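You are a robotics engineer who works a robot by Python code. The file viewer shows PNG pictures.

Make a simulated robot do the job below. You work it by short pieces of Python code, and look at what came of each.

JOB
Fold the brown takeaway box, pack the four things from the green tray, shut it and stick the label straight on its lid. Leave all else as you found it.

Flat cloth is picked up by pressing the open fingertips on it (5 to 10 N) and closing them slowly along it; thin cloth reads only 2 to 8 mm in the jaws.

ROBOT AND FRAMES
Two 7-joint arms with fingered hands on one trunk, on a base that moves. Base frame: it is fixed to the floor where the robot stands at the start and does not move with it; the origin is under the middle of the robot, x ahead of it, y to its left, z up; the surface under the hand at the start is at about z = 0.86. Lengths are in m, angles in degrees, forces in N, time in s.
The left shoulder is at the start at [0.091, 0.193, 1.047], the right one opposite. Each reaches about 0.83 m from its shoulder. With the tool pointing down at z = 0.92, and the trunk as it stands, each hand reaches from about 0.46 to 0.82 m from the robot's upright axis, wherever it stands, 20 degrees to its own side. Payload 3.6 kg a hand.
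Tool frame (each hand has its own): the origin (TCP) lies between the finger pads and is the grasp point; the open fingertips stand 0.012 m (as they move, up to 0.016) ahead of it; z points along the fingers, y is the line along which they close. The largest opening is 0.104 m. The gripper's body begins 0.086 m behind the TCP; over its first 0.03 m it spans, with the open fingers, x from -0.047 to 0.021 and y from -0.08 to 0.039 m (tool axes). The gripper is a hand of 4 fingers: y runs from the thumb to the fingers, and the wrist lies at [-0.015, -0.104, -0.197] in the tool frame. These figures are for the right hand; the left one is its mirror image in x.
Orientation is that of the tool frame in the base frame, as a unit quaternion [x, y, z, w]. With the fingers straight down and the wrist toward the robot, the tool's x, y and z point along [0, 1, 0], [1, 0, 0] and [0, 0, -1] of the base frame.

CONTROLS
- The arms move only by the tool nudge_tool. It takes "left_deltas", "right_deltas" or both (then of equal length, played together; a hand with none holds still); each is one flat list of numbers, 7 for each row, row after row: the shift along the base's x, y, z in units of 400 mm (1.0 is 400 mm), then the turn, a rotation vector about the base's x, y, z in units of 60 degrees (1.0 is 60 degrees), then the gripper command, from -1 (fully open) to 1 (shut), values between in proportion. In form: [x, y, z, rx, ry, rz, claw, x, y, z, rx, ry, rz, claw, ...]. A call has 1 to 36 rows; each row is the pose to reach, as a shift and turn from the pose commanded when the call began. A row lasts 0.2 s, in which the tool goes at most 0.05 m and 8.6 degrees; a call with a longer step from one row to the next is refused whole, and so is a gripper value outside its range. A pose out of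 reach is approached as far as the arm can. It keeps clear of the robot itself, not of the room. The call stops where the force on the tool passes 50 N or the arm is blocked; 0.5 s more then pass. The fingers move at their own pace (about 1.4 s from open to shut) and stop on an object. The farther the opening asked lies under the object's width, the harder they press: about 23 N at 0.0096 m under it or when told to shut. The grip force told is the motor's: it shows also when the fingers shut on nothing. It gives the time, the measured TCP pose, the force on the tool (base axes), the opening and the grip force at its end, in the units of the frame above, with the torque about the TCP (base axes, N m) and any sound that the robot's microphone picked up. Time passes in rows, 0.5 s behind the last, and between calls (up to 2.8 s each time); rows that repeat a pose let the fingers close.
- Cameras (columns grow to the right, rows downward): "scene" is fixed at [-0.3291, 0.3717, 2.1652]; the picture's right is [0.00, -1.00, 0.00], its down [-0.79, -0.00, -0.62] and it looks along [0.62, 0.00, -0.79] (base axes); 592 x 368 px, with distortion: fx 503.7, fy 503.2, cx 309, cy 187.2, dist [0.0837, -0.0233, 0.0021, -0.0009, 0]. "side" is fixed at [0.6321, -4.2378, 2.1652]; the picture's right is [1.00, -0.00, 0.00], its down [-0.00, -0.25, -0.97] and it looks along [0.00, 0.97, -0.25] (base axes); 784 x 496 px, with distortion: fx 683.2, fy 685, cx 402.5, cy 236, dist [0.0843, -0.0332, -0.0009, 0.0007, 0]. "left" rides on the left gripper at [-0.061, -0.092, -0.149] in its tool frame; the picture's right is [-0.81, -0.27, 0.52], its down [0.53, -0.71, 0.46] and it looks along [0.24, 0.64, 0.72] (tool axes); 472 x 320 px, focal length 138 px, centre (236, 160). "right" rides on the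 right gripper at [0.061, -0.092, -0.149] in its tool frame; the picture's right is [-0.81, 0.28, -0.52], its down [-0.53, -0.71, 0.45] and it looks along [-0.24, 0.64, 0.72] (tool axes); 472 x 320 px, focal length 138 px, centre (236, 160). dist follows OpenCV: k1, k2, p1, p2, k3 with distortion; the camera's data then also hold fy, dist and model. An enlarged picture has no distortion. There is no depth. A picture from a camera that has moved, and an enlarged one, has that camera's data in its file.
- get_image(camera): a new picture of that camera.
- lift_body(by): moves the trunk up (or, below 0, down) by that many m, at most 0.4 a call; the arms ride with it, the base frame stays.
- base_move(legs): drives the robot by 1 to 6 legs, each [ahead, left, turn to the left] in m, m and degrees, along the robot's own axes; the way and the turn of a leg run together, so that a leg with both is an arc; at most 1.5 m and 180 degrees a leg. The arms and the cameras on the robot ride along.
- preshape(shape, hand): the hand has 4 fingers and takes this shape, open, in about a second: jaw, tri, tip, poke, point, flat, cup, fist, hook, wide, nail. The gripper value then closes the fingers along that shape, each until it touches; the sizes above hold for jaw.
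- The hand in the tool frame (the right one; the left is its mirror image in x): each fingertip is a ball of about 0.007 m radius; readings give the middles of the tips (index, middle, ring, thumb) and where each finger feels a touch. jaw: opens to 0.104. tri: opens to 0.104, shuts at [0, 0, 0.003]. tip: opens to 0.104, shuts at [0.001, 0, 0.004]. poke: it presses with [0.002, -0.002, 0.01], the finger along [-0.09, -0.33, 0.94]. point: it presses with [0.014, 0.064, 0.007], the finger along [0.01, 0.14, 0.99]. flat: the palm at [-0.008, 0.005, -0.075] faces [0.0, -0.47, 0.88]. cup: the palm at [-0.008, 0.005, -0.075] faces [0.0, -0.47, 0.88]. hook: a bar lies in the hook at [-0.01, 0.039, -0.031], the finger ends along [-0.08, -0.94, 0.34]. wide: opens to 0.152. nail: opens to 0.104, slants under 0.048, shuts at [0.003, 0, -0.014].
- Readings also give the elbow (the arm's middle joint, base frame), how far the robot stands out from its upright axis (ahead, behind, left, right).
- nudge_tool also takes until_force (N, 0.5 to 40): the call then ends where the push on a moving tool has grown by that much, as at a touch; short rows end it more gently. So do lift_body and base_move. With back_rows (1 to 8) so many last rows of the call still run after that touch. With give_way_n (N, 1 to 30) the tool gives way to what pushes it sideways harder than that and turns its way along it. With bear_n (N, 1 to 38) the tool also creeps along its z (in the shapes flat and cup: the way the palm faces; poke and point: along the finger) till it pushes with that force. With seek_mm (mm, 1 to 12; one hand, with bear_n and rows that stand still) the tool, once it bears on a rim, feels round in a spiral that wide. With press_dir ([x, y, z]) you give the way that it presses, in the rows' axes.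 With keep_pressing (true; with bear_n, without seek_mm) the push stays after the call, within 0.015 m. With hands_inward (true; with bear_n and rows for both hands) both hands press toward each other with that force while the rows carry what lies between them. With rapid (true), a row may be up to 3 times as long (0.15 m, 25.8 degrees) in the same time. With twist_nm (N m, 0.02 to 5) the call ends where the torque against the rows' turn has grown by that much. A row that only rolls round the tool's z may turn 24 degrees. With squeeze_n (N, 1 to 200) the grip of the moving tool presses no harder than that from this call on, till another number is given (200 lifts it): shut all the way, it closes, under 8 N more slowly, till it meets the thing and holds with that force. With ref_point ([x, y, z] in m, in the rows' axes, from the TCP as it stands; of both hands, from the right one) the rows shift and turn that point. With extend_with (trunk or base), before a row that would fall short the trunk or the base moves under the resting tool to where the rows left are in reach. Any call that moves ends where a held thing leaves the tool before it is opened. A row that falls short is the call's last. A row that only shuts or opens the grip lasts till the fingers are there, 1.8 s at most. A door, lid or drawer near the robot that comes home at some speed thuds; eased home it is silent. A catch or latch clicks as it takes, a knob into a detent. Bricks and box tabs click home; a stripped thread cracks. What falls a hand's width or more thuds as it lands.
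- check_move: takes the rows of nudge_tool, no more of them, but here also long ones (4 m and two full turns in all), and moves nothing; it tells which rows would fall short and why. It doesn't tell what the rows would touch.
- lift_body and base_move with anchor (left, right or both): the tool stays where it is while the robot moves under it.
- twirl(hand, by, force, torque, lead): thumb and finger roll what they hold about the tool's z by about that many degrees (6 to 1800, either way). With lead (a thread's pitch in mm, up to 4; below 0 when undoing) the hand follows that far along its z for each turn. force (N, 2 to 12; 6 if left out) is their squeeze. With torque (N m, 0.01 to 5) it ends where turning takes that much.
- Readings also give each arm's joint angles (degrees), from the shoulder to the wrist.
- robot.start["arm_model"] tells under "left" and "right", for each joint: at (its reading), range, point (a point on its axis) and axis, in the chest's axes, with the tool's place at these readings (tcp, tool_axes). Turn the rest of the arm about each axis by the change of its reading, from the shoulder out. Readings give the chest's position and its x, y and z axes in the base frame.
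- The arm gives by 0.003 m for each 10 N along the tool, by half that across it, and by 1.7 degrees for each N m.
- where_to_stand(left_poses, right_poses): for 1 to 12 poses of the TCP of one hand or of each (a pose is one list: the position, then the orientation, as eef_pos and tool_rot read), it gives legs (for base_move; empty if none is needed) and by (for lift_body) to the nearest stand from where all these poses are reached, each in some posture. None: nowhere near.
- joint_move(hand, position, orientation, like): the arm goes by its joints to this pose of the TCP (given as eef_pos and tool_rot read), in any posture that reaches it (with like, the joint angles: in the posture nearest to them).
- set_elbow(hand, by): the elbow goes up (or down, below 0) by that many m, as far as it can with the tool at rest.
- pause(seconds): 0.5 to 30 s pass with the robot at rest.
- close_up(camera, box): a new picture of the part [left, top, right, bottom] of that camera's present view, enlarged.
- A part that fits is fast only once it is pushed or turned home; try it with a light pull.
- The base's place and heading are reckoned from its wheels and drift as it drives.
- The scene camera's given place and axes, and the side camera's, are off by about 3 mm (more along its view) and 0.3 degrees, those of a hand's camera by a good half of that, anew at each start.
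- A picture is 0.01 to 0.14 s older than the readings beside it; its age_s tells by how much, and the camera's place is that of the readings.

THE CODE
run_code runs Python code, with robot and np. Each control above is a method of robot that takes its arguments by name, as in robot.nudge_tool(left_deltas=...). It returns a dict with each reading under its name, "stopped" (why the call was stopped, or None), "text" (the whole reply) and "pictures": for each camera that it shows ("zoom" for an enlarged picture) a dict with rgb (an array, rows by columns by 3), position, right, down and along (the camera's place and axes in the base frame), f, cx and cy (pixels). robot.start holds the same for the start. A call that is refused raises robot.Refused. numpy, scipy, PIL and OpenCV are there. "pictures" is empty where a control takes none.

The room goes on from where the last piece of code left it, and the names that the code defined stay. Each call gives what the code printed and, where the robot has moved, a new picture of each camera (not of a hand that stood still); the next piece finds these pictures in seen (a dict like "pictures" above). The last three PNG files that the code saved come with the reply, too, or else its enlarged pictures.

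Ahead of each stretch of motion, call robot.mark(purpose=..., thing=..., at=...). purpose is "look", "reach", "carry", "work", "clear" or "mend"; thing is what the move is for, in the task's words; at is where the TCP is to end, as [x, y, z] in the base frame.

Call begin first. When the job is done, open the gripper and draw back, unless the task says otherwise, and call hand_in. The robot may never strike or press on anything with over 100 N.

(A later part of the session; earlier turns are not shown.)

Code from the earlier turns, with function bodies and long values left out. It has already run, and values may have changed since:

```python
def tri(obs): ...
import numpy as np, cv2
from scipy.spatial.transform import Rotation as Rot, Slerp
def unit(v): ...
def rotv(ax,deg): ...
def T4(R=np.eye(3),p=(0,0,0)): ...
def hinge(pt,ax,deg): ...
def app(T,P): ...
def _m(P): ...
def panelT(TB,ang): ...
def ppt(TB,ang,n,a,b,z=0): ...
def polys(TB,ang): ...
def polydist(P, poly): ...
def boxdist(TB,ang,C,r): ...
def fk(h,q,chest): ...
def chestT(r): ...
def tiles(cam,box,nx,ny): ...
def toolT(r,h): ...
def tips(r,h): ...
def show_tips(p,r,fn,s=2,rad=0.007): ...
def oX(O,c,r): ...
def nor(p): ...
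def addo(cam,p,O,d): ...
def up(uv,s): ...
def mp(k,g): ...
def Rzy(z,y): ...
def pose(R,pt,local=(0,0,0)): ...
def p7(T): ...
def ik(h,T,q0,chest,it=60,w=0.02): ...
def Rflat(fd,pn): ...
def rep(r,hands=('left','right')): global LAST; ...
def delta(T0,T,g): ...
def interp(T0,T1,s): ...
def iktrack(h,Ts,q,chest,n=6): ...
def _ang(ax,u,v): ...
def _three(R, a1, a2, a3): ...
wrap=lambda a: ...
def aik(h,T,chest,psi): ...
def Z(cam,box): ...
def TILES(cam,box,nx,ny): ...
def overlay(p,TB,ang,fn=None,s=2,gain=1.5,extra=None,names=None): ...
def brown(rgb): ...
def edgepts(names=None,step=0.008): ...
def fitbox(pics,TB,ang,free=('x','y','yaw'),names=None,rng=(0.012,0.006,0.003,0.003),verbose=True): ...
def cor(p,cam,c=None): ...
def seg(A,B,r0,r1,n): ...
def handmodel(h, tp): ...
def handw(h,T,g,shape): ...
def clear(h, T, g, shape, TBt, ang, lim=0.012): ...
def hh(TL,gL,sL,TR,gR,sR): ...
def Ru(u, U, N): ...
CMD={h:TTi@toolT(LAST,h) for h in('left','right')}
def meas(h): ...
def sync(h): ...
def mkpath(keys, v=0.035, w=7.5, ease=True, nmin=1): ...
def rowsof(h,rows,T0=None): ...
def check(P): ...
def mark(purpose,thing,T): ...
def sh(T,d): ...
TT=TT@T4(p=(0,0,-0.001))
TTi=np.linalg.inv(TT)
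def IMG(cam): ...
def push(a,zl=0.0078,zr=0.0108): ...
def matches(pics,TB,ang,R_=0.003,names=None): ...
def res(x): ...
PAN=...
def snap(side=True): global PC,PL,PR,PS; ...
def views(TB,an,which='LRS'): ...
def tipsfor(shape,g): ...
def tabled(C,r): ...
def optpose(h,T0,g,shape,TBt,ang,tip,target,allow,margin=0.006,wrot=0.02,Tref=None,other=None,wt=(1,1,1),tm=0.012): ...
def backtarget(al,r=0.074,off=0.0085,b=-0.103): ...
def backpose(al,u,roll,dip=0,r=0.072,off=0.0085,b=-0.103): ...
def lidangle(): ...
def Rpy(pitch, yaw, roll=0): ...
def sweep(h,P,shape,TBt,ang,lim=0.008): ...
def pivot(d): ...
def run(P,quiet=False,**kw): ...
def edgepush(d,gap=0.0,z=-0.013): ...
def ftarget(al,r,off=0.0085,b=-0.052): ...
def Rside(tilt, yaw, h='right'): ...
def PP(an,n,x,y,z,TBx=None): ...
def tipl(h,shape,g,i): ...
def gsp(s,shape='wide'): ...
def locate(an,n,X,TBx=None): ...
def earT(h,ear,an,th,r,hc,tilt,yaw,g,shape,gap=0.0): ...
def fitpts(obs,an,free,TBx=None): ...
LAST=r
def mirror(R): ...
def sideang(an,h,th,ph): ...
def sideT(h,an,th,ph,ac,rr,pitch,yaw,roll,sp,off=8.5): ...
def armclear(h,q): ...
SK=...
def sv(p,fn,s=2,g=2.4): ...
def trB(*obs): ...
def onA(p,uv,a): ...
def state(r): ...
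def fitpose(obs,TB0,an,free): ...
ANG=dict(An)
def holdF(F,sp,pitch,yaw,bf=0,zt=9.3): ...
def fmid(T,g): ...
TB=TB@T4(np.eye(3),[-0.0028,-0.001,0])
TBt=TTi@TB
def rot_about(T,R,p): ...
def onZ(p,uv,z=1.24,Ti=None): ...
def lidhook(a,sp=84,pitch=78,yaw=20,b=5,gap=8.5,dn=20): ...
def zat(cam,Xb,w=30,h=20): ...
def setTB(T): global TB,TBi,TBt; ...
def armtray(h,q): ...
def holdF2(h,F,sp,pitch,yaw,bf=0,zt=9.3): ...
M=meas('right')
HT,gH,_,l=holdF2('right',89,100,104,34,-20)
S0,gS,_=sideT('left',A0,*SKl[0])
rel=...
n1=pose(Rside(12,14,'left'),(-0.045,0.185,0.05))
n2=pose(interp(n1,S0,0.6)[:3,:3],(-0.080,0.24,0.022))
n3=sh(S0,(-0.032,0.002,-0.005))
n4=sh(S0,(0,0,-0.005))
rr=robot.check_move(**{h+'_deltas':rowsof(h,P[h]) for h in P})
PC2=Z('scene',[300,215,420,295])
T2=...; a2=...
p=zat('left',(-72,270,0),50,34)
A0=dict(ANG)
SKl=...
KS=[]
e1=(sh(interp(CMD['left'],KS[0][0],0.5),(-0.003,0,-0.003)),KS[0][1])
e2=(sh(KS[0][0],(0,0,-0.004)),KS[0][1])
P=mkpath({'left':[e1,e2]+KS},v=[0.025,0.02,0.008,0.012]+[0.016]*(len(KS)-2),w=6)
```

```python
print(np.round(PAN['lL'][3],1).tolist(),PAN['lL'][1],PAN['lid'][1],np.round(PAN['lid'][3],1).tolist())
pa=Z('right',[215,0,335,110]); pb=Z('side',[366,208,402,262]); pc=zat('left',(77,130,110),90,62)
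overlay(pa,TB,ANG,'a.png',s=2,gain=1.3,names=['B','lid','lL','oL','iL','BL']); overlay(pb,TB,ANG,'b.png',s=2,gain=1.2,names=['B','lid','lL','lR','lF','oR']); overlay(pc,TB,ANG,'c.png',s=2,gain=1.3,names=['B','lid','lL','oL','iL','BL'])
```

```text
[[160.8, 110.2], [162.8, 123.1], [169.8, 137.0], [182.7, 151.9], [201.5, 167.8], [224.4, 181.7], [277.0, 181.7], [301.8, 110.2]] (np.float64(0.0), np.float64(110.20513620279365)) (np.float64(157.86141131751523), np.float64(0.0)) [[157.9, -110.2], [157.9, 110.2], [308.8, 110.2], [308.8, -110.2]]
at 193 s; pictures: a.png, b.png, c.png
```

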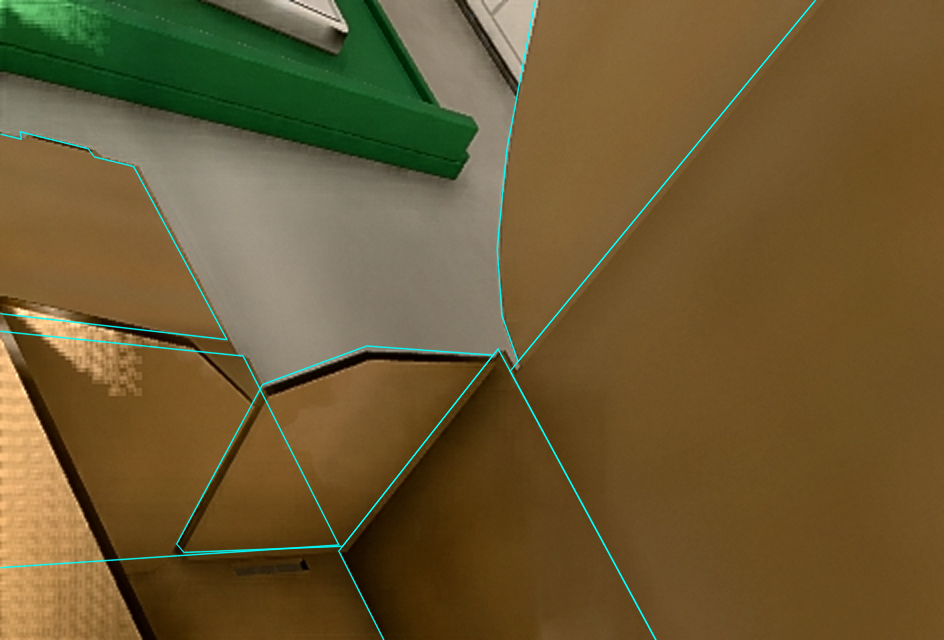

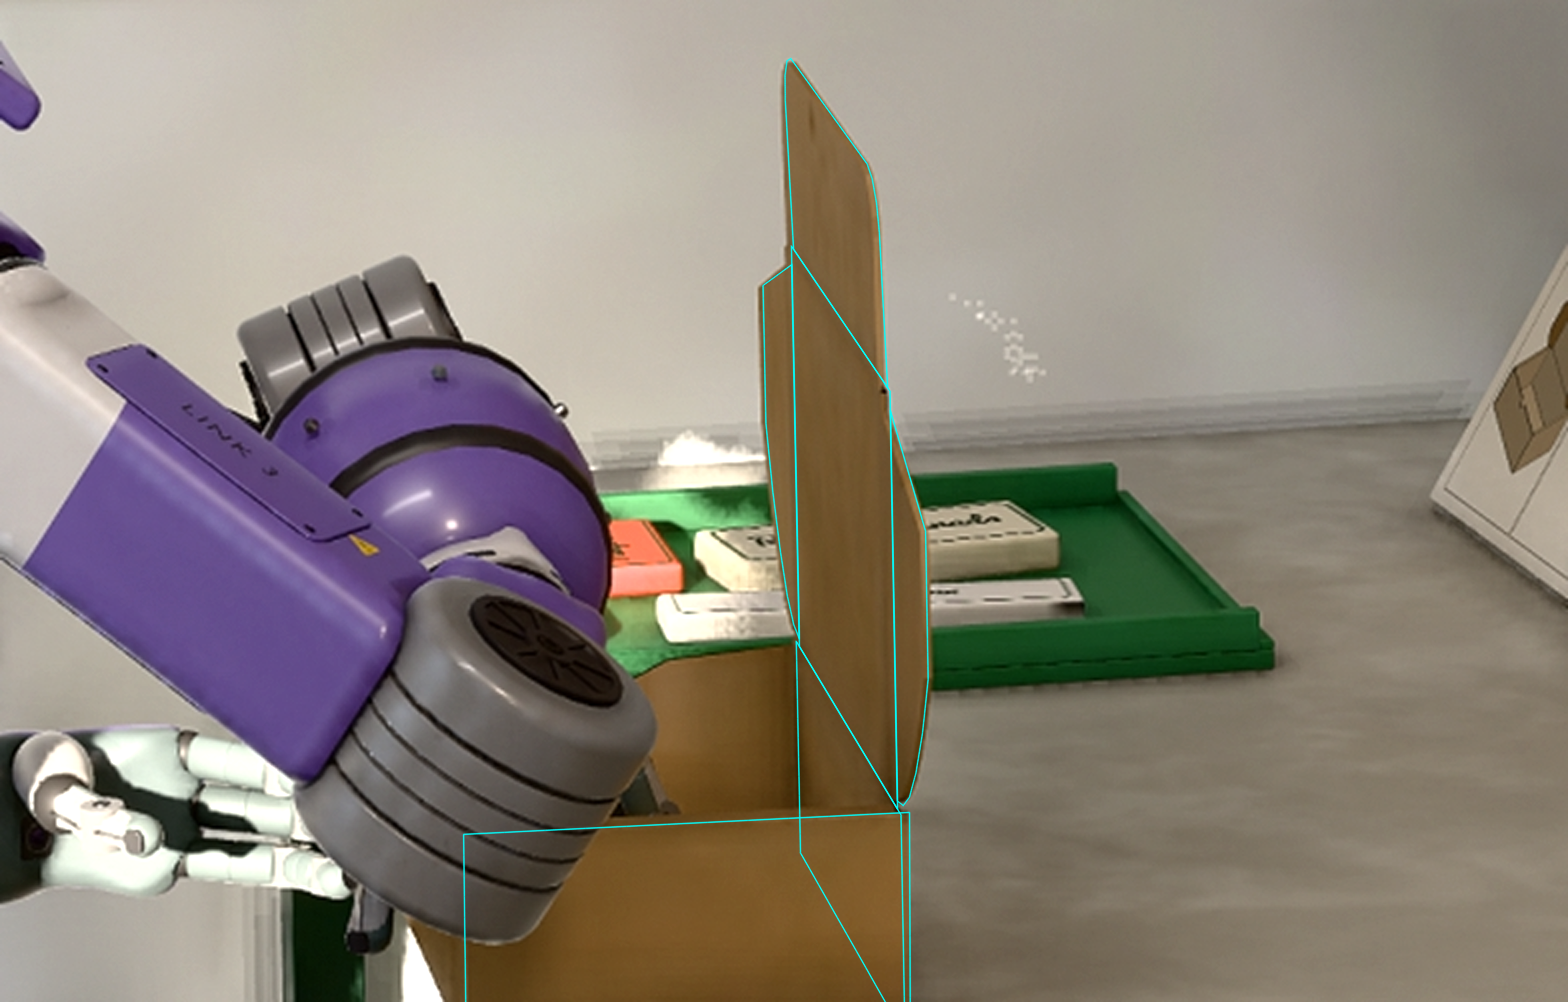

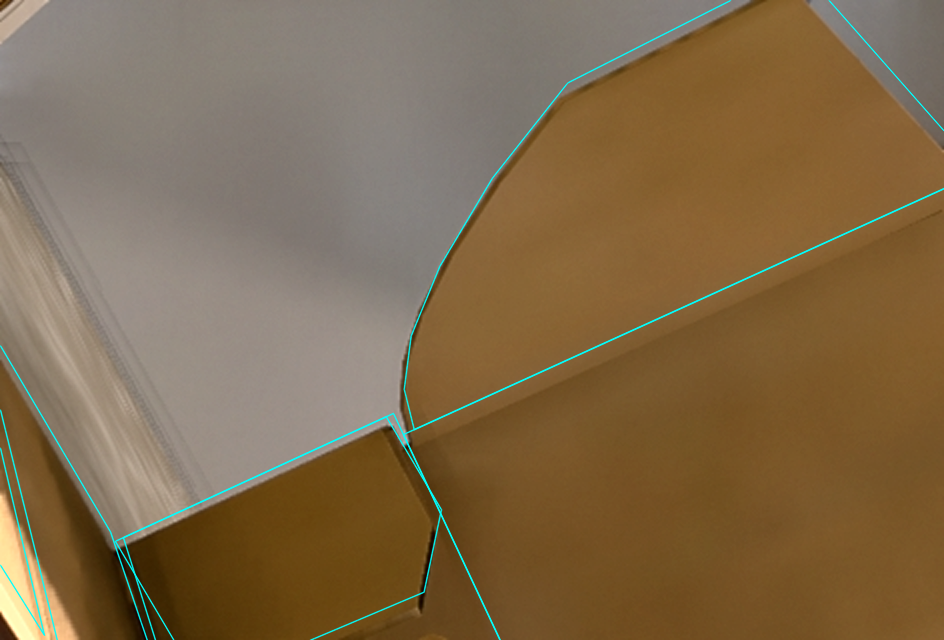

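```python
SKl=[(0,0,-72,-17,-3,63,94,88),(10,0,-72,-17,0,64,93,86),(22,0,-71,-16,5,65,89,82),(36,0,-66,-4,13,69,72,73),(53,0,-55,22,22,76,45,64),(70,0,-47,43,29,80,25,65),(90,0,-45,56,38,85,9,70)]+SK[6:11]
KS=[]
for k in SKl:
    T,g,a=sideT('left',A0,*k); T=rot_about(T,rotv((0,0,1),-3.2 if k[0]>60 else 0),app(T,tipl('left','jaw',g,0))); KS.append((T,g))
e1=(sh(interp(CMD['left'],KS[0][0],0.5),(-0.003,0,-0.003)),KS[0][1]); e2=(sh(KS[0][0],(0,0,-0.004)),KS[0][1])
P=mkpath({'left':[e1,e2]+KS},v=[0.025,0.02,0.008,0.012]+[0.016]*(len(KS)-2),w=6)
print([[c for c in clear('left',T,g,'jaw',TBt,A0,0.006).replace('+',' +').split() if 0] or [w for w in clear('left',T,g,'jaw',TBt,A0,0.006).split() if 'TABLE' in w or 'TRAY' in w] for T,g in P['left'][:12]])
print(len(P['left']))
mark('work','raise the left side wall and roll it over the ears',KS[-1][0])
r=run(P); print(r['left_fingertips'],r['right_wrist_force'])
An=sideang(ANG,'left',89.5,150)
snap(); views(TB,An,'LRC')
```

```text
[[], [], [], [], [], ['TABLE:mid+6'], [], ['TABLE:mid+2'], ['TABLE:mid+2'], [], [], []]
33
t 200.0 stopped: None
left T-pos [ 14.9 102.4  53.4] F [-0.8 -0.7  3.8] w 0.0386 gf 4.2 q [47.1, 43.2, -24.8, 124.0, 83.6, -86.0, -41.4] elb [-168.  395.  132.]
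  | left_touch: [[-0.0054, 0.0219, 0.0068], -, -, [0.0002, -0.0146, 0.0026]]
  | right_touch: [-, [-0.008, 0.0511, 0.0126], -, -]
  | left joints allow a turn about the tool's z of: [170.0, -50.0]
  err left [ 1.4 -0.8  0.1] [-0.1  0.1  0.3]
[[-0.0059, 0.0259, 0.0042], [0.0115, 0.0304, 0.0035], [0.0258, 0.0258, 0.0014], [-0.0004, -0.0221, 0.0025]] [2.7, -0.3, 20.2]
at 200 s; pictures: scene, left, side, a.png, b.png, c.png
```

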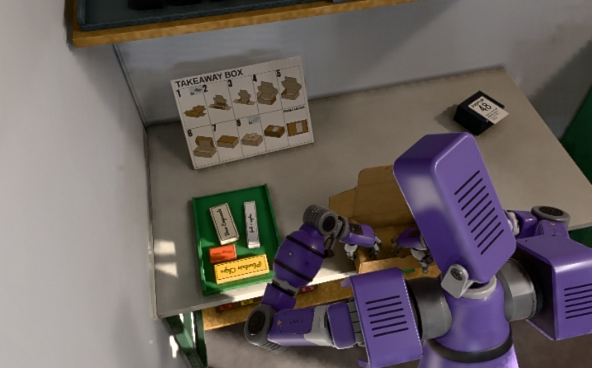

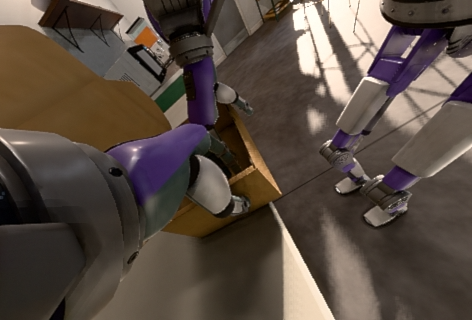

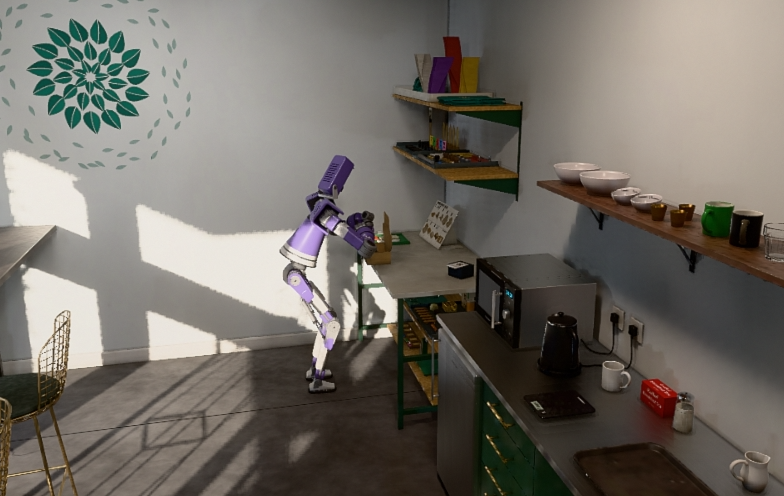

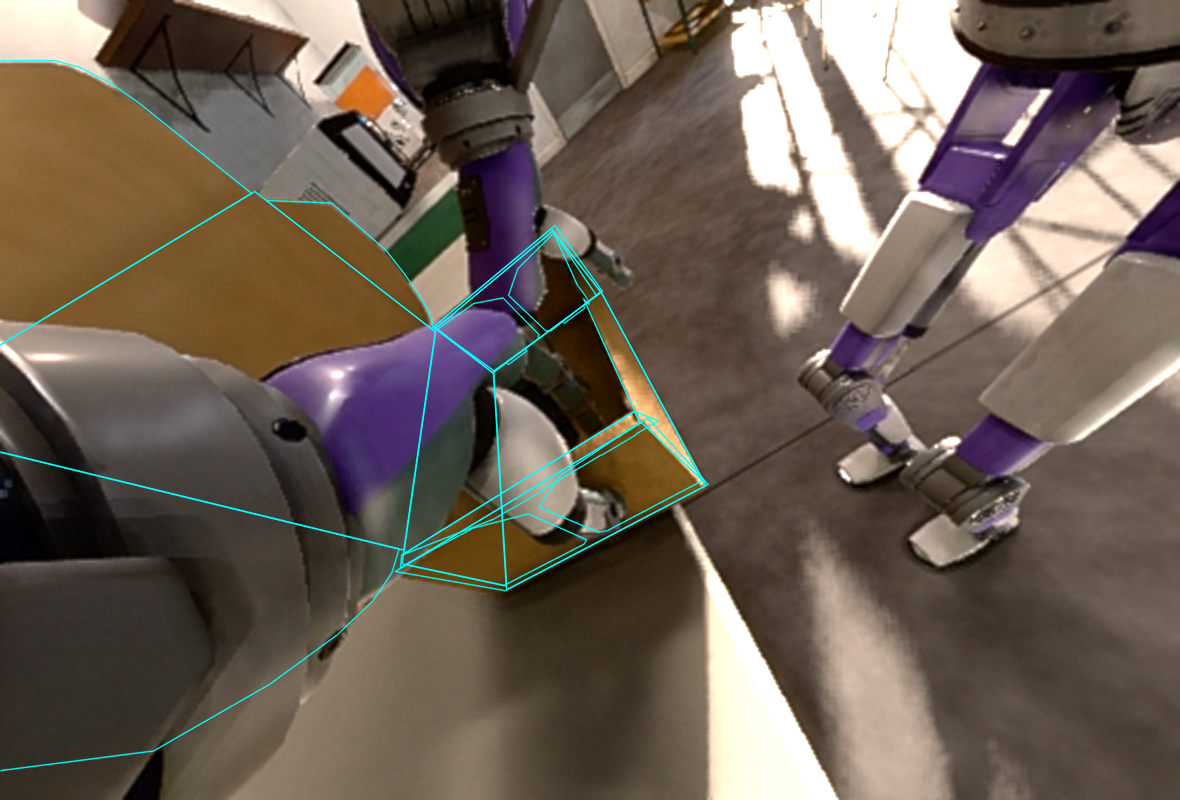

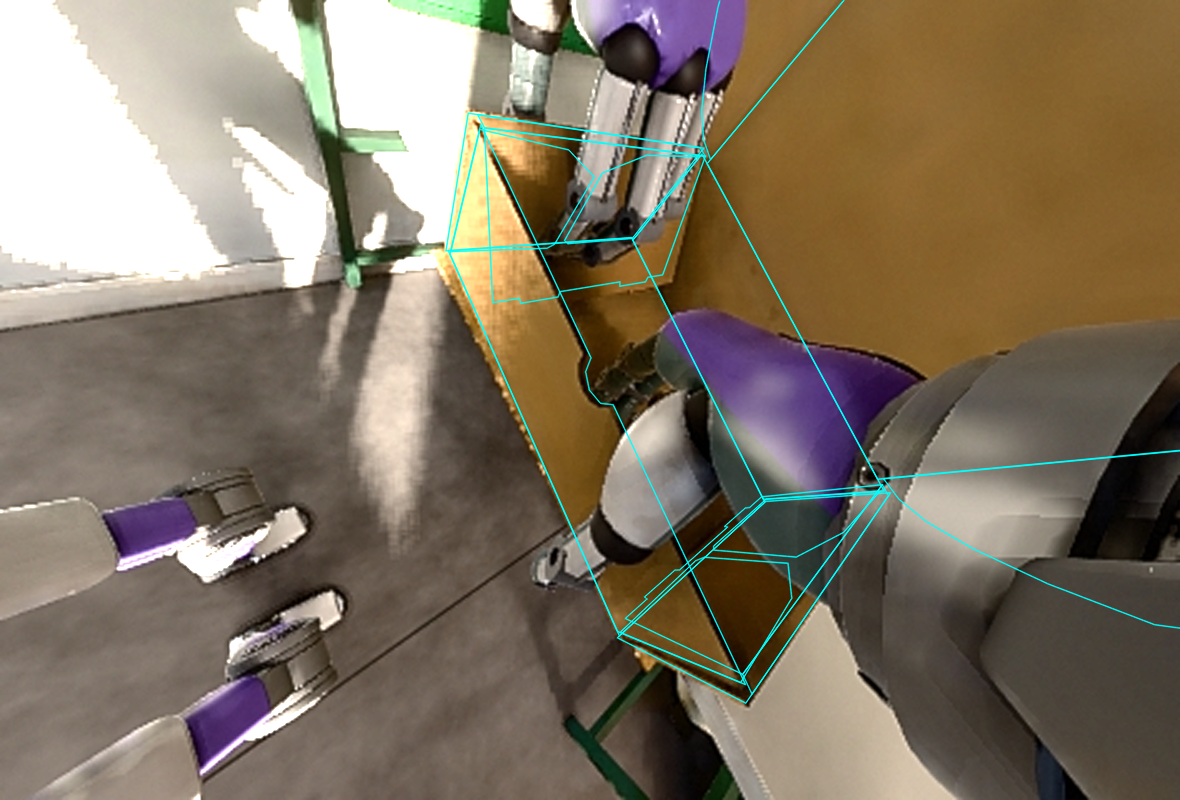

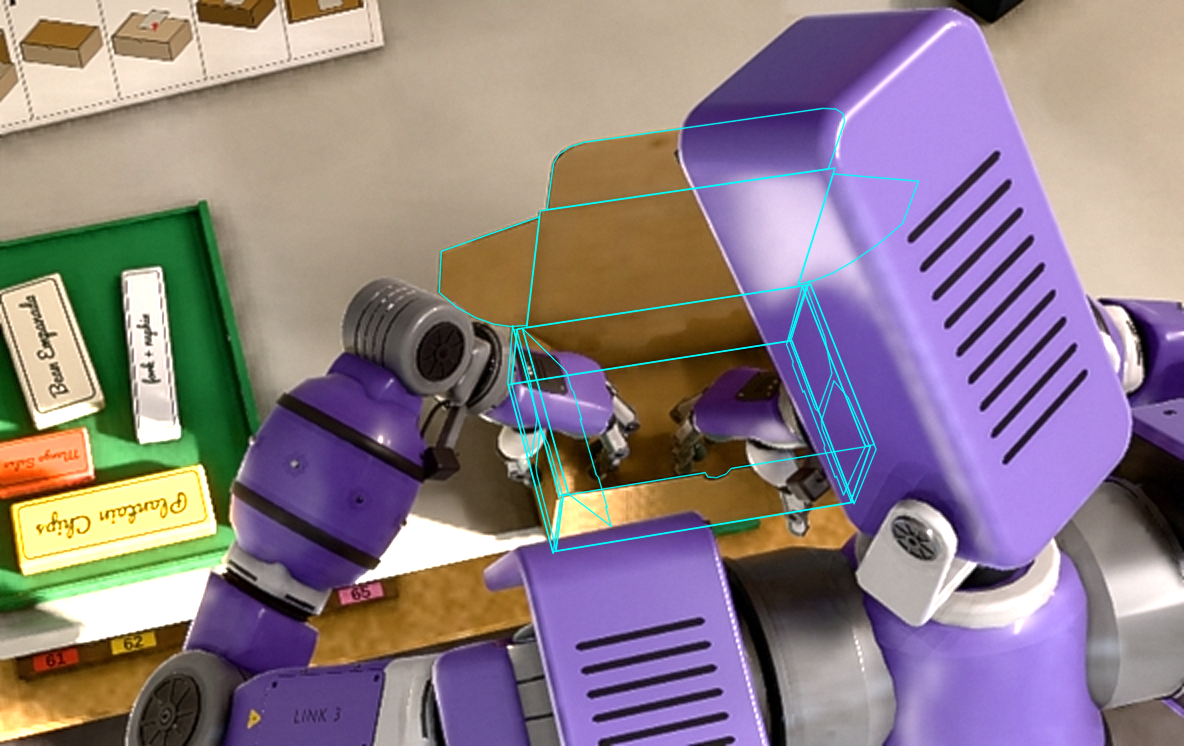

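```python
Tb0=T4(Rot.from_rotvec(np.radians([1.24,0,-0.27])).as_matrix(),np.array([.0453,-.0040,.00306]))
Mrel=np.linalg.inv(Tb0)@M; Ml=T4(mirror(Mrel[:3,:3]),Mrel[:3,3]*[1,-1,1]); print((Ml[:3,3]*1e3).round(1))
PRS=TBt@sh(rot_about(Ml,rotv((0,1,0),3),Ml[:3,3]),(-0.009,0.0,0.0045))
A1=dict(ANG,oL=90,sL=80,iL=100,FL=90,BL=90)
mid=interp(CMD['left'],PRS,0.5); mid[1,3]=CMD['left'][1,3]*0.15+PRS[1,3]*0.85; mid[2,3]+=0.003
for T,g in((mid,0.8),(PRS,0.88)): print((T[:3,3]*1e3).round(1),clear('left',T,g,'jaw',TBt,A1,0.008),'|',hh(T,g,'jaw',meas('right'),gH,'jaw'))
P=mkpath({'left':[(mid,0.85),(PRS,1.0)]},v=0.006,w=4); P['left']+=[P['left'][-1]]
rr=robot.check_move(**{h+'_deltas':rowsof(h,P[h]) for h in P}); print(len(P['left']),rr['text'][:100])
if 'every row' in rr['text']:
    mark('work','press the left inner wall out against the ears',PRS)
    r=run(P,squeeze_n=12); print(r['left_fingertips'],r['left_ft_torque'],r['right_wrist_force'])
    snap(); views(TB,A1,'LR'); sv(zat('right',(0,113,10),70,48),'c.png',2,2.0)
```

```text
[-42.8 117.4  20.3]
[  7.4 113.2  42.5] iL:tip2+1 oL:tht+1 iL:tip0+2 iL:tip1+2 FL:tht+3 oL:thm+4 FL:thm+6 FL:tip0+6 FL:tip1+6 FL:tip2+6 iL:tht+8 | 49(prox,prox)
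[  1.4 114.9  25.8] iL:palm-8 sL:palm-8 lL:wrist-6 iL:tip2-3 oL:palm-3 iL:tip0-2 iL:tip1-2 oL:tht+0 FL:tip1+2 FL:tip2+2 lL:cuff+2 BL:palm+3 FL:tht+3 FL:tip0+3 base:tip2+3 oL:thm+3 oL:tip2+4 TABLE:tip2+5 oL:tip0+5 oL:tip1+5 FL:thm+6 iL:mid+7 iL:tht+7 base:tip1+8 | 50(prox,prox)
10 every row is in reach
left fingertips at the last pose, as now bent (base frame): [[0.379, 0.216, 0.
t 202.4 stopped: None
left T-pos [  7.  110.9  34.7] F [ 7.4 -7.7 23.7] w 0.0283 gf 11.8 q [56.7, 36.3, -32.6, 101.1, 95.7, -100.6, -34.8] elb [-122.  364.  128.]
  | left_touch: [[-0.0056, 0.0162, 0.0044], [0.0118, 0.0194, 0.0041], [0.0277, 0.0207, 0.0019], [-0.0014, -0.0083, 0.0014]]
  | right_touch: [-, [-0.008, 0.0511, 0.012], -, -]
  | left joints allow a turn about the tool's z of: [140.0, -220.0]
  err left [ 5.6 -4.1  8.9] [-1.3 -0.4  0.1]
[[-0.0065, 0.02, 0.0027], [0.0108, 0.023, 0.0033], [0.0284, 0.0247, 0.0012], [0.0006, -0.0137, 0.0006]] [-0.33, -0.25, -0.07] [2.0, 1.3, 22.3]
at 202 s; pictures: scene, left, side, a.png, b.png, c.png
```

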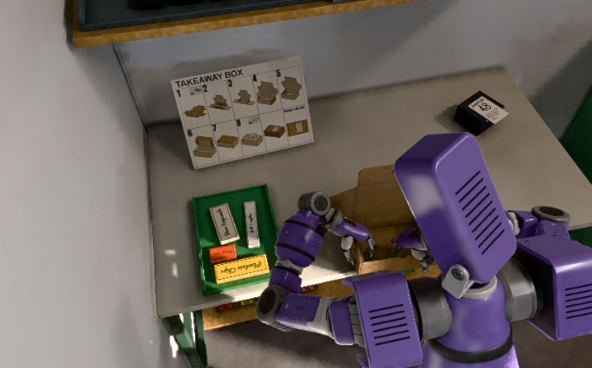

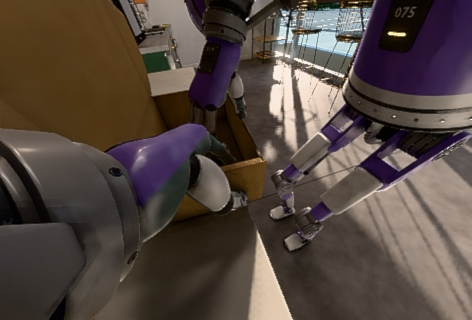

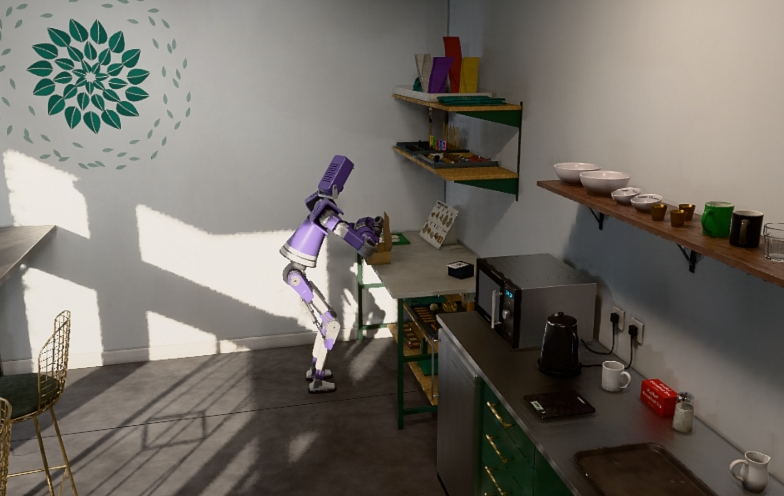

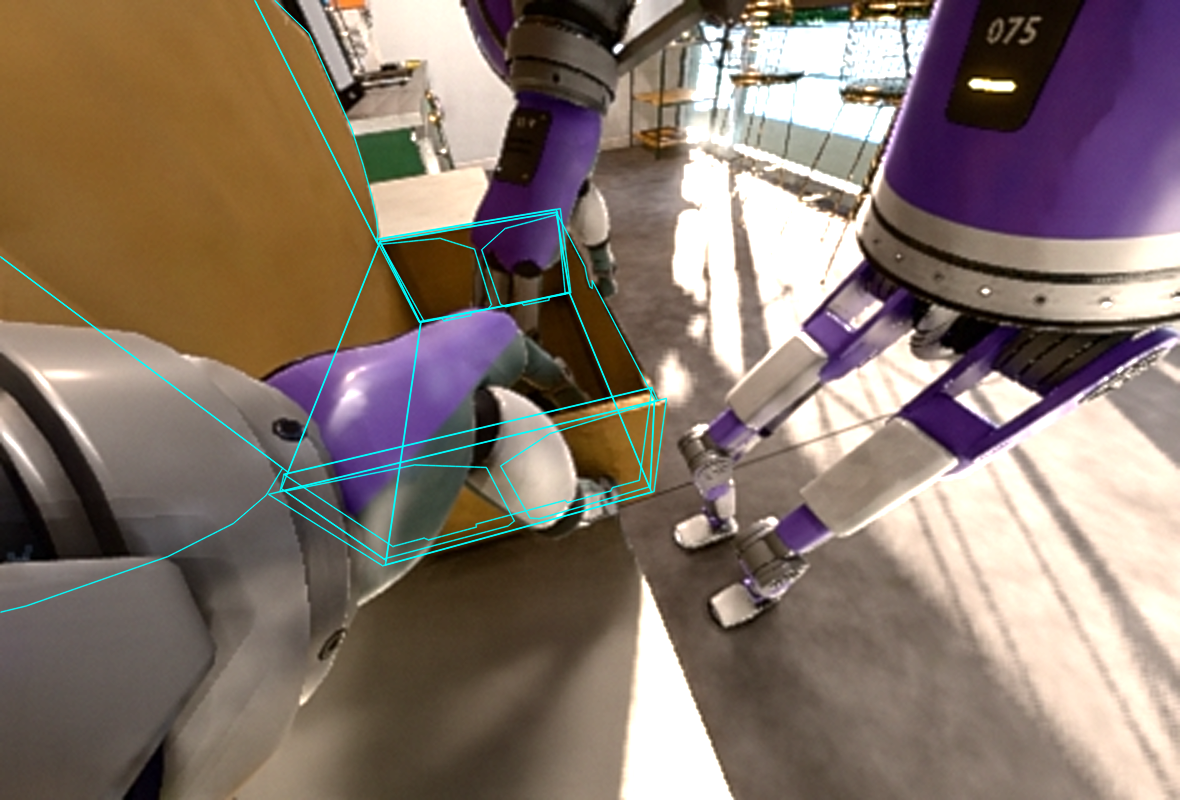

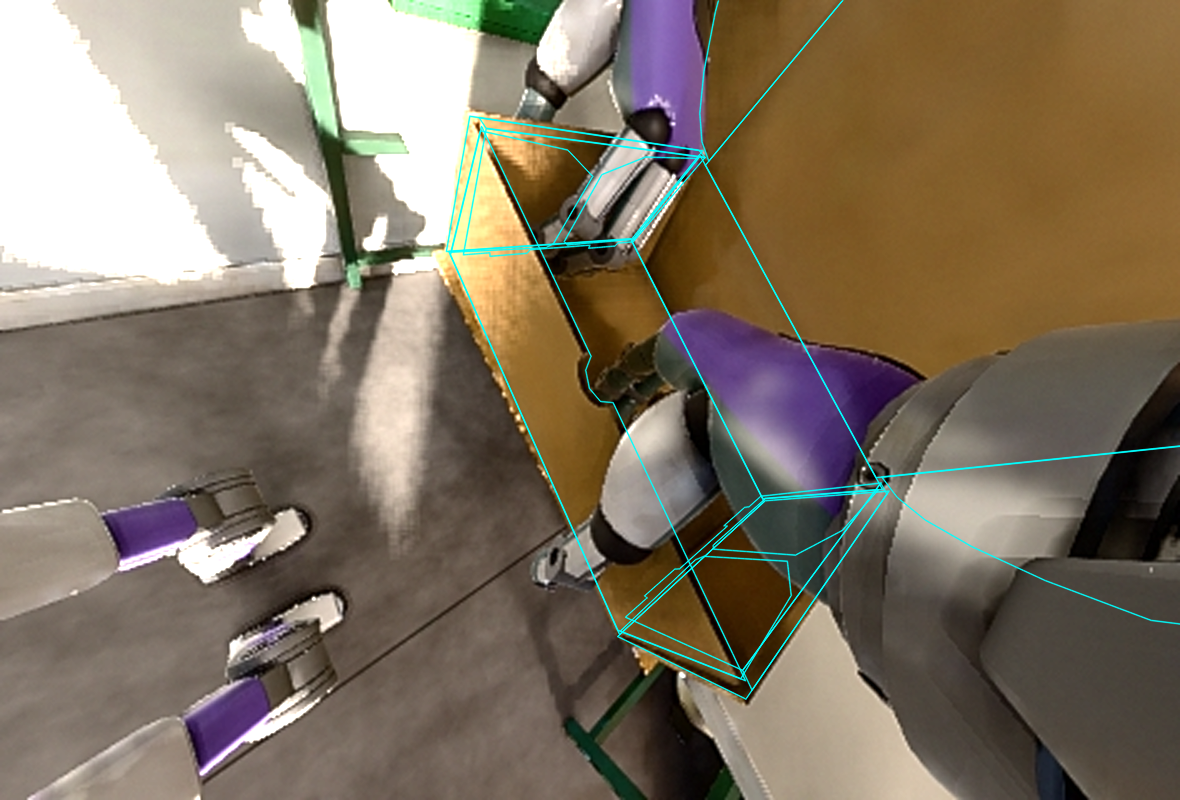

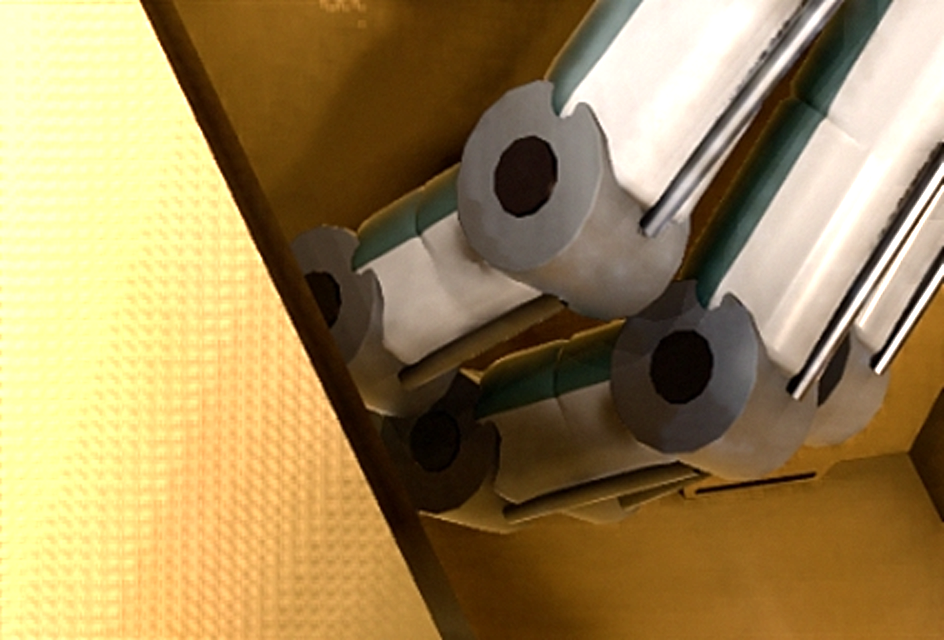

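```python
U=sh(CMD['left'],(0.006,-0.0005,0.011))
P=mkpath({'left':[(U,1.0)]},v=0.005); P['left']+=[P['left'][-1]]*3
mark('work','press the left inner wall out against the ears',U)
r=run(P,squeeze_n=200); print(r['left_fingertips'],r['left_ft_torque'],r['right_wrist_force'])
sv(zat('right',(20,113,10),70,48),'c.png',2,2.0)
```

```text
t 203.9 stopped: None
left T-pos [  7.9 111.7  37.2] F [-1.1 -7.1  2.5] w 0.0253 gf 23.0 q [58.9, 37.8, -36.1, 100.3, 97.5, -99.0, -34.7] elb [-119.  365.  142.]
  | left_mean force: [0.61, -7.11, 1.72]
  | left_touch: [[-0.0059, 0.0159, 0.0039], [0.0122, 0.0183, 0.004], [0.0276, 0.0195, 0.0019], [-0.0005, -0.0068, 0.0007]]
  | right_mean force: [2.24, 1.21, 20.45]
  | right_touch: [-, [-0.0085, 0.0509, 0.012], -, -]
  | left joints allow a turn about the tool's z of: [130.0, -220.0]
  err left [ 0.5 -2.8  0.4] [-0.6  0.3 -0.2]
[[-0.0072, 0.02, 0.0036], [0.0108, 0.023, 0.0033], [0.0273, 0.0253, 0.0], [-0.0009, -0.0116, 0.0008]] [-0.23, -0.06, -0.05] [1.6, 1.2, 19.6]
at 204 s; pictures: scene, left, side, c.png
```

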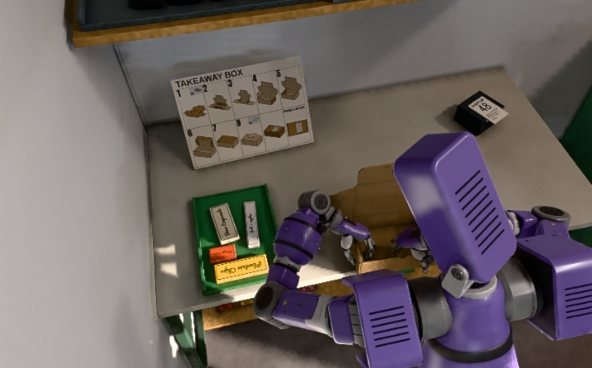

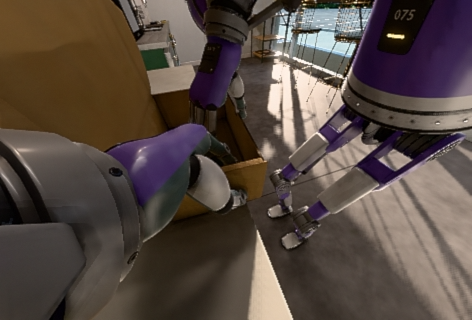

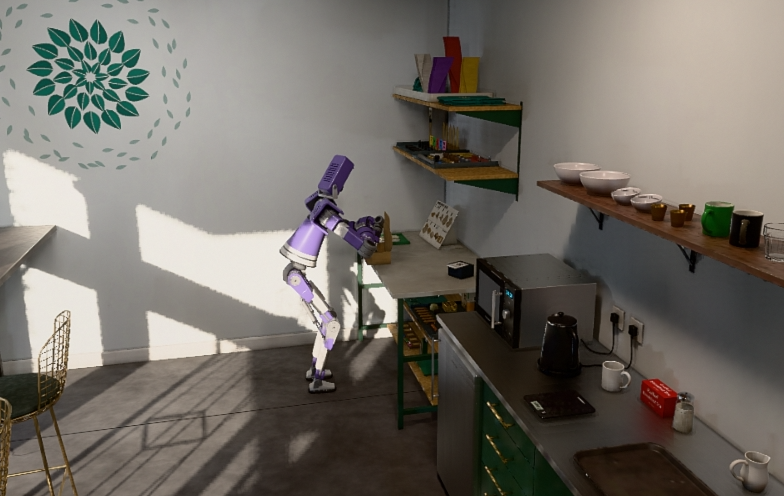

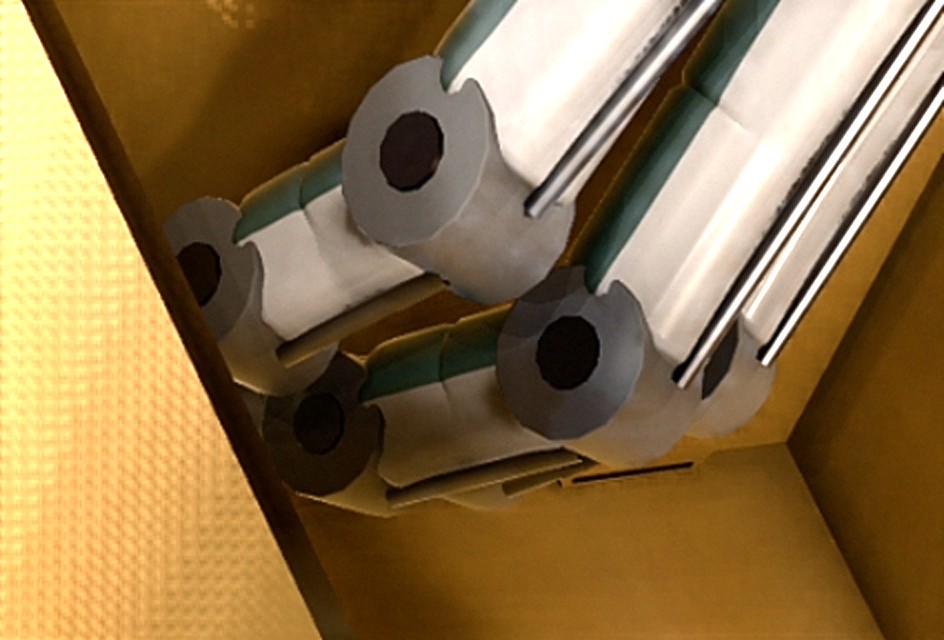

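```python
pa=zat('right',(55,105,8),36,24); sv(pa,'a.png',2,2.4)
pb=zat('left',(-68,117,80),36,24); sv(pb,'b.png',2,1.3)
pc=zat('right',(-60,117,80),48,32); sv(pc,'c.png',2,1.3)
print(app(np.linalg.inv(TBt)@meas('left'),np.array(LAST['left_touch']))*1e3)
```

```text
[[-51.7602  98.4856  35.9384]
 [-36.013   96.3022  26.9585]
 [-21.5563  95.3361  21.207 ]
 [-45.9792 121.3161  35.7432]]
at 204 s; pictures: a.png, b.png, c.png
```

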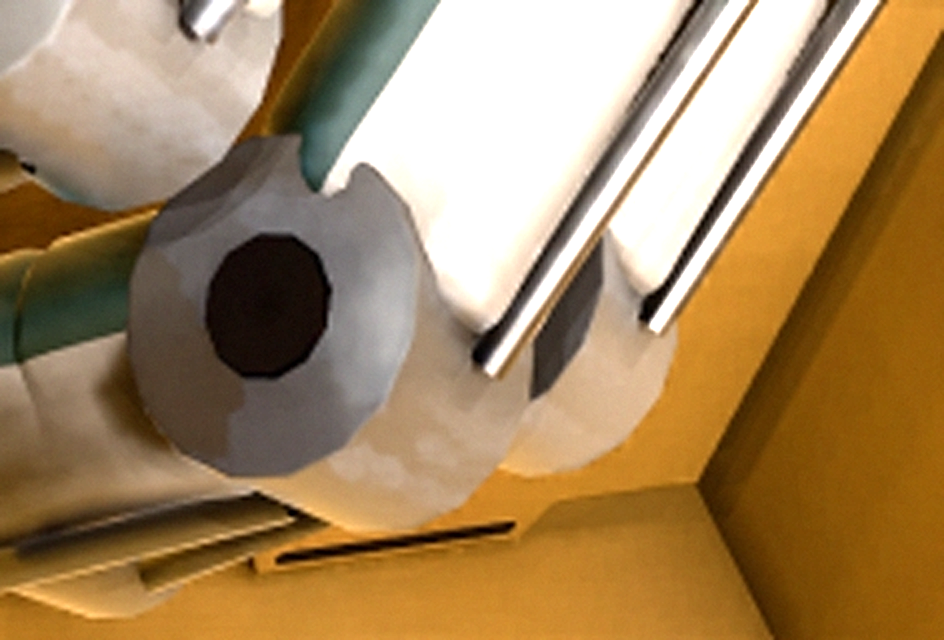

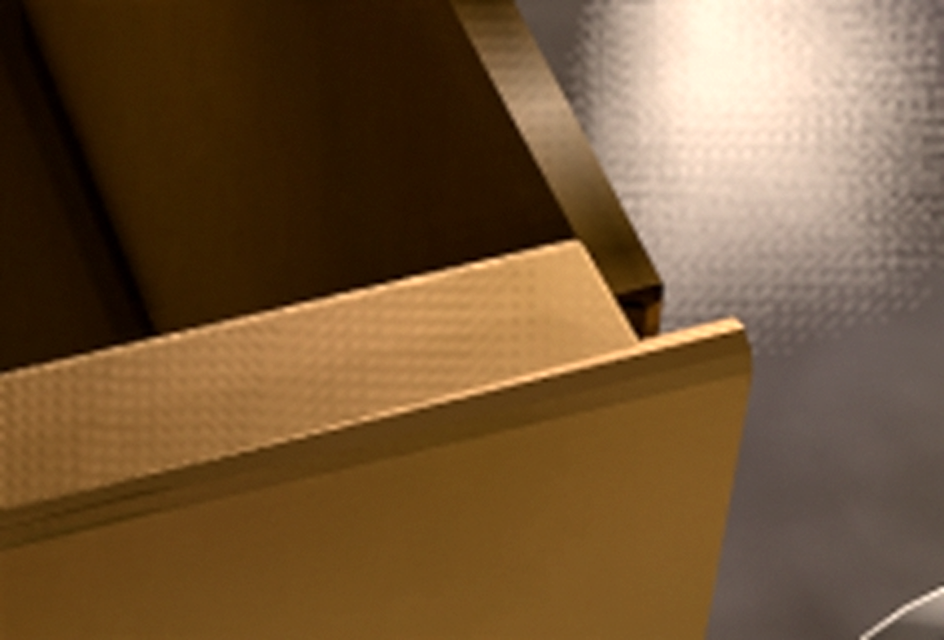

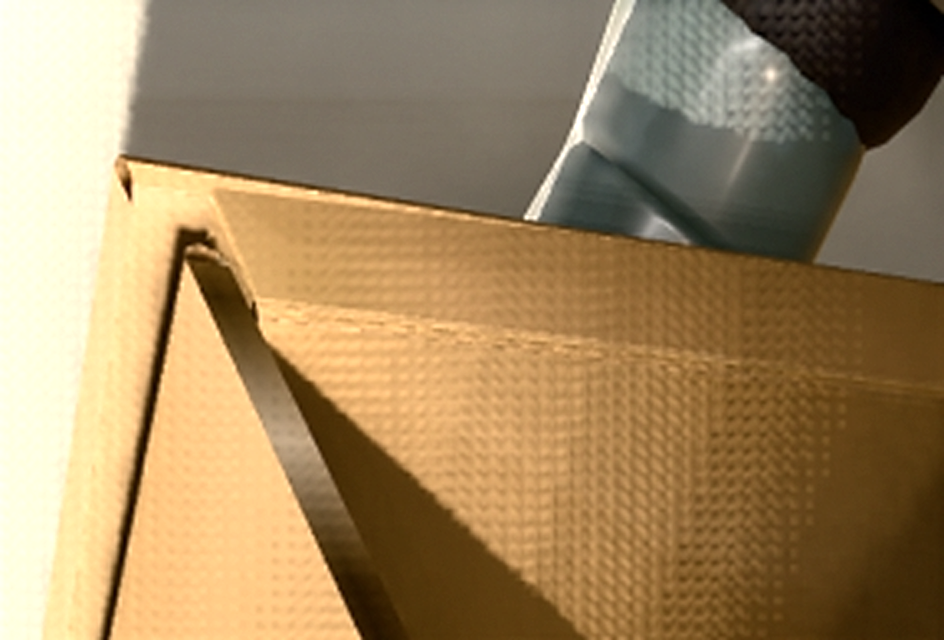

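```python
pv=app(meas('left'),np.array([-0.0005,-0.0068,0.0007])); ax=TBt[:3,0]
V=rot_about(CMD['left'],rotv(ax,-11),pv); V=sh(V,(0,0,0.002))
print((app(V,np.array(LAST['left_fingertips']))*1e3).round(1),(app(CMD['left'],np.array(LAST['left_fingertips']))*1e3).round(1)); print(clear('left',V,0.85,'jaw',TBt,A1,0.004))
P=mkpath({'left':[(V,1.0)]},v=0.005,w=3); P['left']+=[P['left'][-1]]*3
rr=robot.check_move(**{h+'_deltas':rowsof(h,P[h]) for h in P}); print(len(P['left']),rr['text'][:100])
if 'every row' in rr['text'] and app(V,np.array(LAST['left_fingertips']))[0,2]>app(CMD['left'],np.array(LAST['left_fingertips']))[0,2]+0.004:
    mark('work','press the left inner wall out against the ears',V)
    r=run(P); print(r['left_fingertips'],r['left_ft_torque'],r['right_wrist_force'])
    sv(zat('right',(20,113,10),70,48),'c.png',2,2.0)
```

```text
[[ -1.2  95.2  43.9]
 [ 14.4  90.1  36. ]
 [ 30.3  86.4  31.3]
 [  6.6 125.9  37. ]] [[ -1.3  94.7  37.3]
 [ 14.5  91.2  28.7]
 [ 30.4  88.4  23.5]
 [  6.6 126.1  36.5]]
iL:tip0-1 iL:tip1+0 oL:tht+0 iL:tip2+1 FL:tht+3 FL:tip0+3 iL:palm+3 sL:palm+3
8 every row is in reach
left fingertips at the last pose, as now bent (base frame): [[0.383, 0.224, 0.
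t 205.9 stopped: None
left T-pos [  9.2 117.4  37.4] F [-1.   5.5  0.1] w 0.0117 gf 22.9 q [54.8, 38.4, -31.6, 96.9, 103.7, -97.5, -43.2] elb [-133.  371.  133.]
  | left_mean force: [-1.96, 4.18, -0.17]
  | left_touch: [[-0.0069, 0.0075, 0.0025], [0.0101, 0.0072, 0.002], -, [-0.0011, -0.0021, 0.0025]]
  | right_mean force: [3.08, 0.64, 21.23]
  | right_touch: [-, [-0.0082, 0.0497, 0.0116], -, -]
  | left joints allow a turn about the tool's z of: [130.0, -230.0]
  err left [ 1.8  2.9 -2.2] [ 0.3  0.1 -0.1]
[[-0.0067, 0.0121, 0.0028], [0.0103, 0.0124, 0.0029], [0.0279, 0.0142, -0.0016], [-0.0005, -0.0056, 0.0012]] [0.08, 0.0, 0.07] [3.0, -0.1, 21.0]
at 206 s; pictures: scene, left, side, c.png
```

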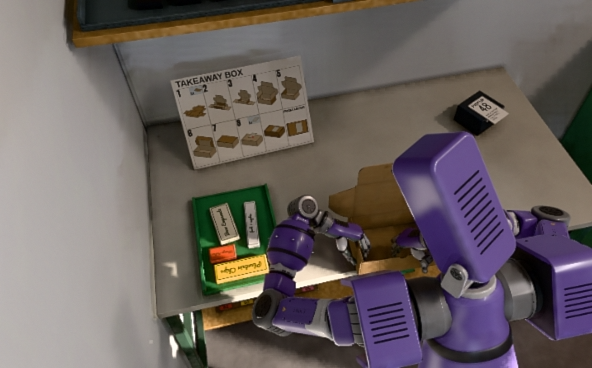

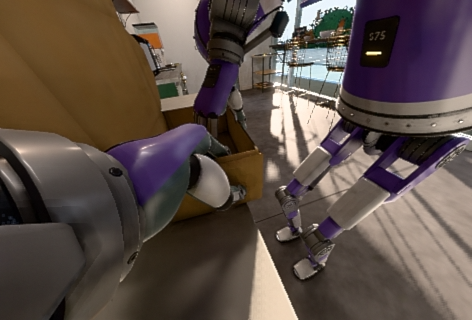

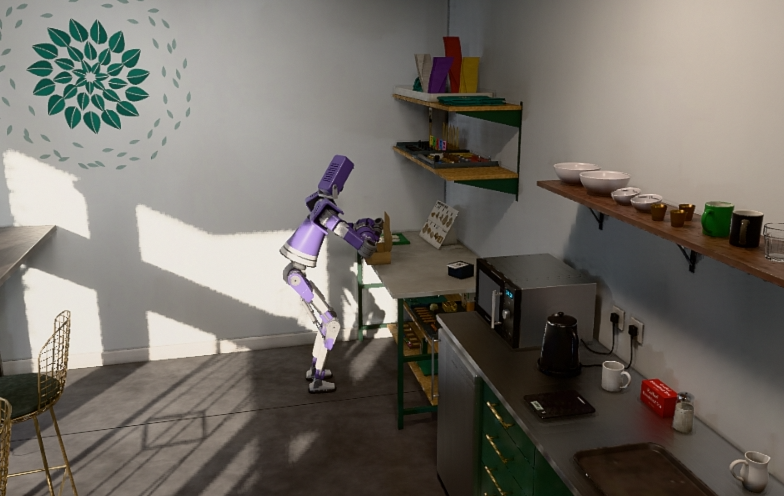

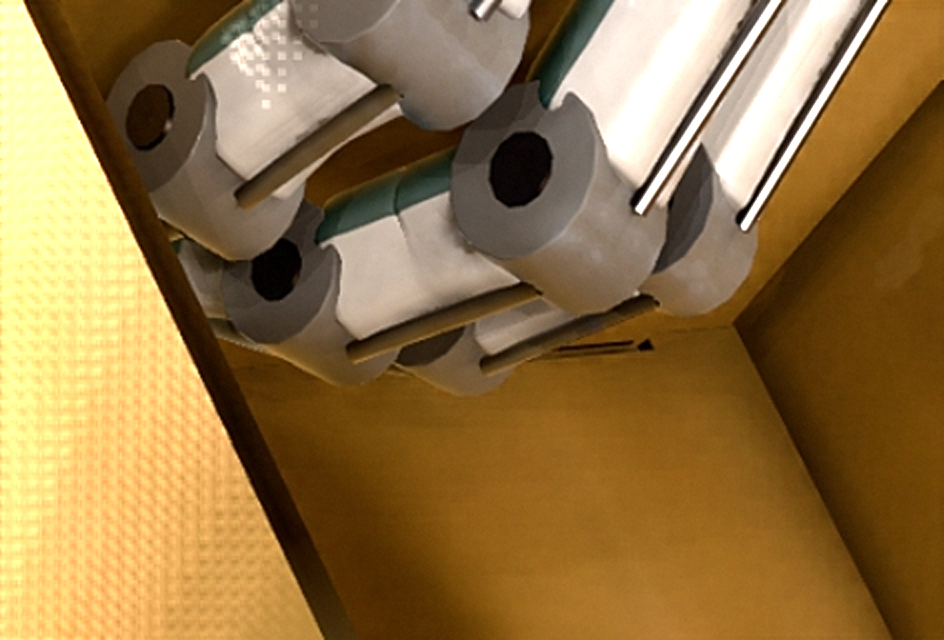

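```python
PRS2=sh(PRS,(0.002,0.001,0.0))
P=mkpath({'left':[(PRS2,1.0)]},v=0.006,w=4)
mark('work','press the left inner wall down into its slots',sh(PRS2,(0,0,-0.004)))
r=run(P,squeeze_n=9); print(r['left_fingertips'],r['left_ft_torque'],r['right_wrist_force'])
if 'click' not in r['text'] and not r['stopped']:
    r=run({'left':[(CMD['left'],1.0)]*4},bear_n=36,press_dir=[0,0,-1]); print(r['left_ft_torque'],r['right_wrist_force'])
print(app(meas('left'),np.array(LAST['left_fingertips']))*1e3)
sv(zat('right',(20,113,10),70,48),'c.png',2,2.0)
```

```text
t 207.1 stopped: None
left T-pos [  7.  115.2  30.8] F [2.9 2.  8.9] w 0.0125 gf 8.9 q [57.8, 38.4, -35.9, 100.5, 96.7, -98.3, -35.4] elb [-122.  368.  142.]
  | left_touch: [[-0.0063, 0.0063, 0.003], [0.0108, 0.0071, 0.0027], -, [-0.0002, -0.0023, 0.003]]
  | right_touch: [[0.0099, 0.054, 0.0098], [-0.0088, 0.0509, 0.0111], -, -]
  | left joints allow a turn about the tool's z of: [140.0, -220.0]
  | heard: click, click
  err left [ 3.6 -0.8  5. ] [-0.3 -0.1  0.2]
[[-0.0056, 0.012, 0.0029], [0.0114, 0.0144, 0.0035], [0.027, 0.0145, -0.0002], [0.0002, -0.008, 0.0021]] [0.01, -0.06, 0.02] [2.1, 0.4, 21.1]
[[  0.3964 103.3684  31.103 ]
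 [ 14.8722 100.496   22.3098]
 [ 30.2863  99.9372  17.9332]
 [  6.3935 123.1929  28.8   ]]
at 207 s; pictures: scene, left, side, c.png
```

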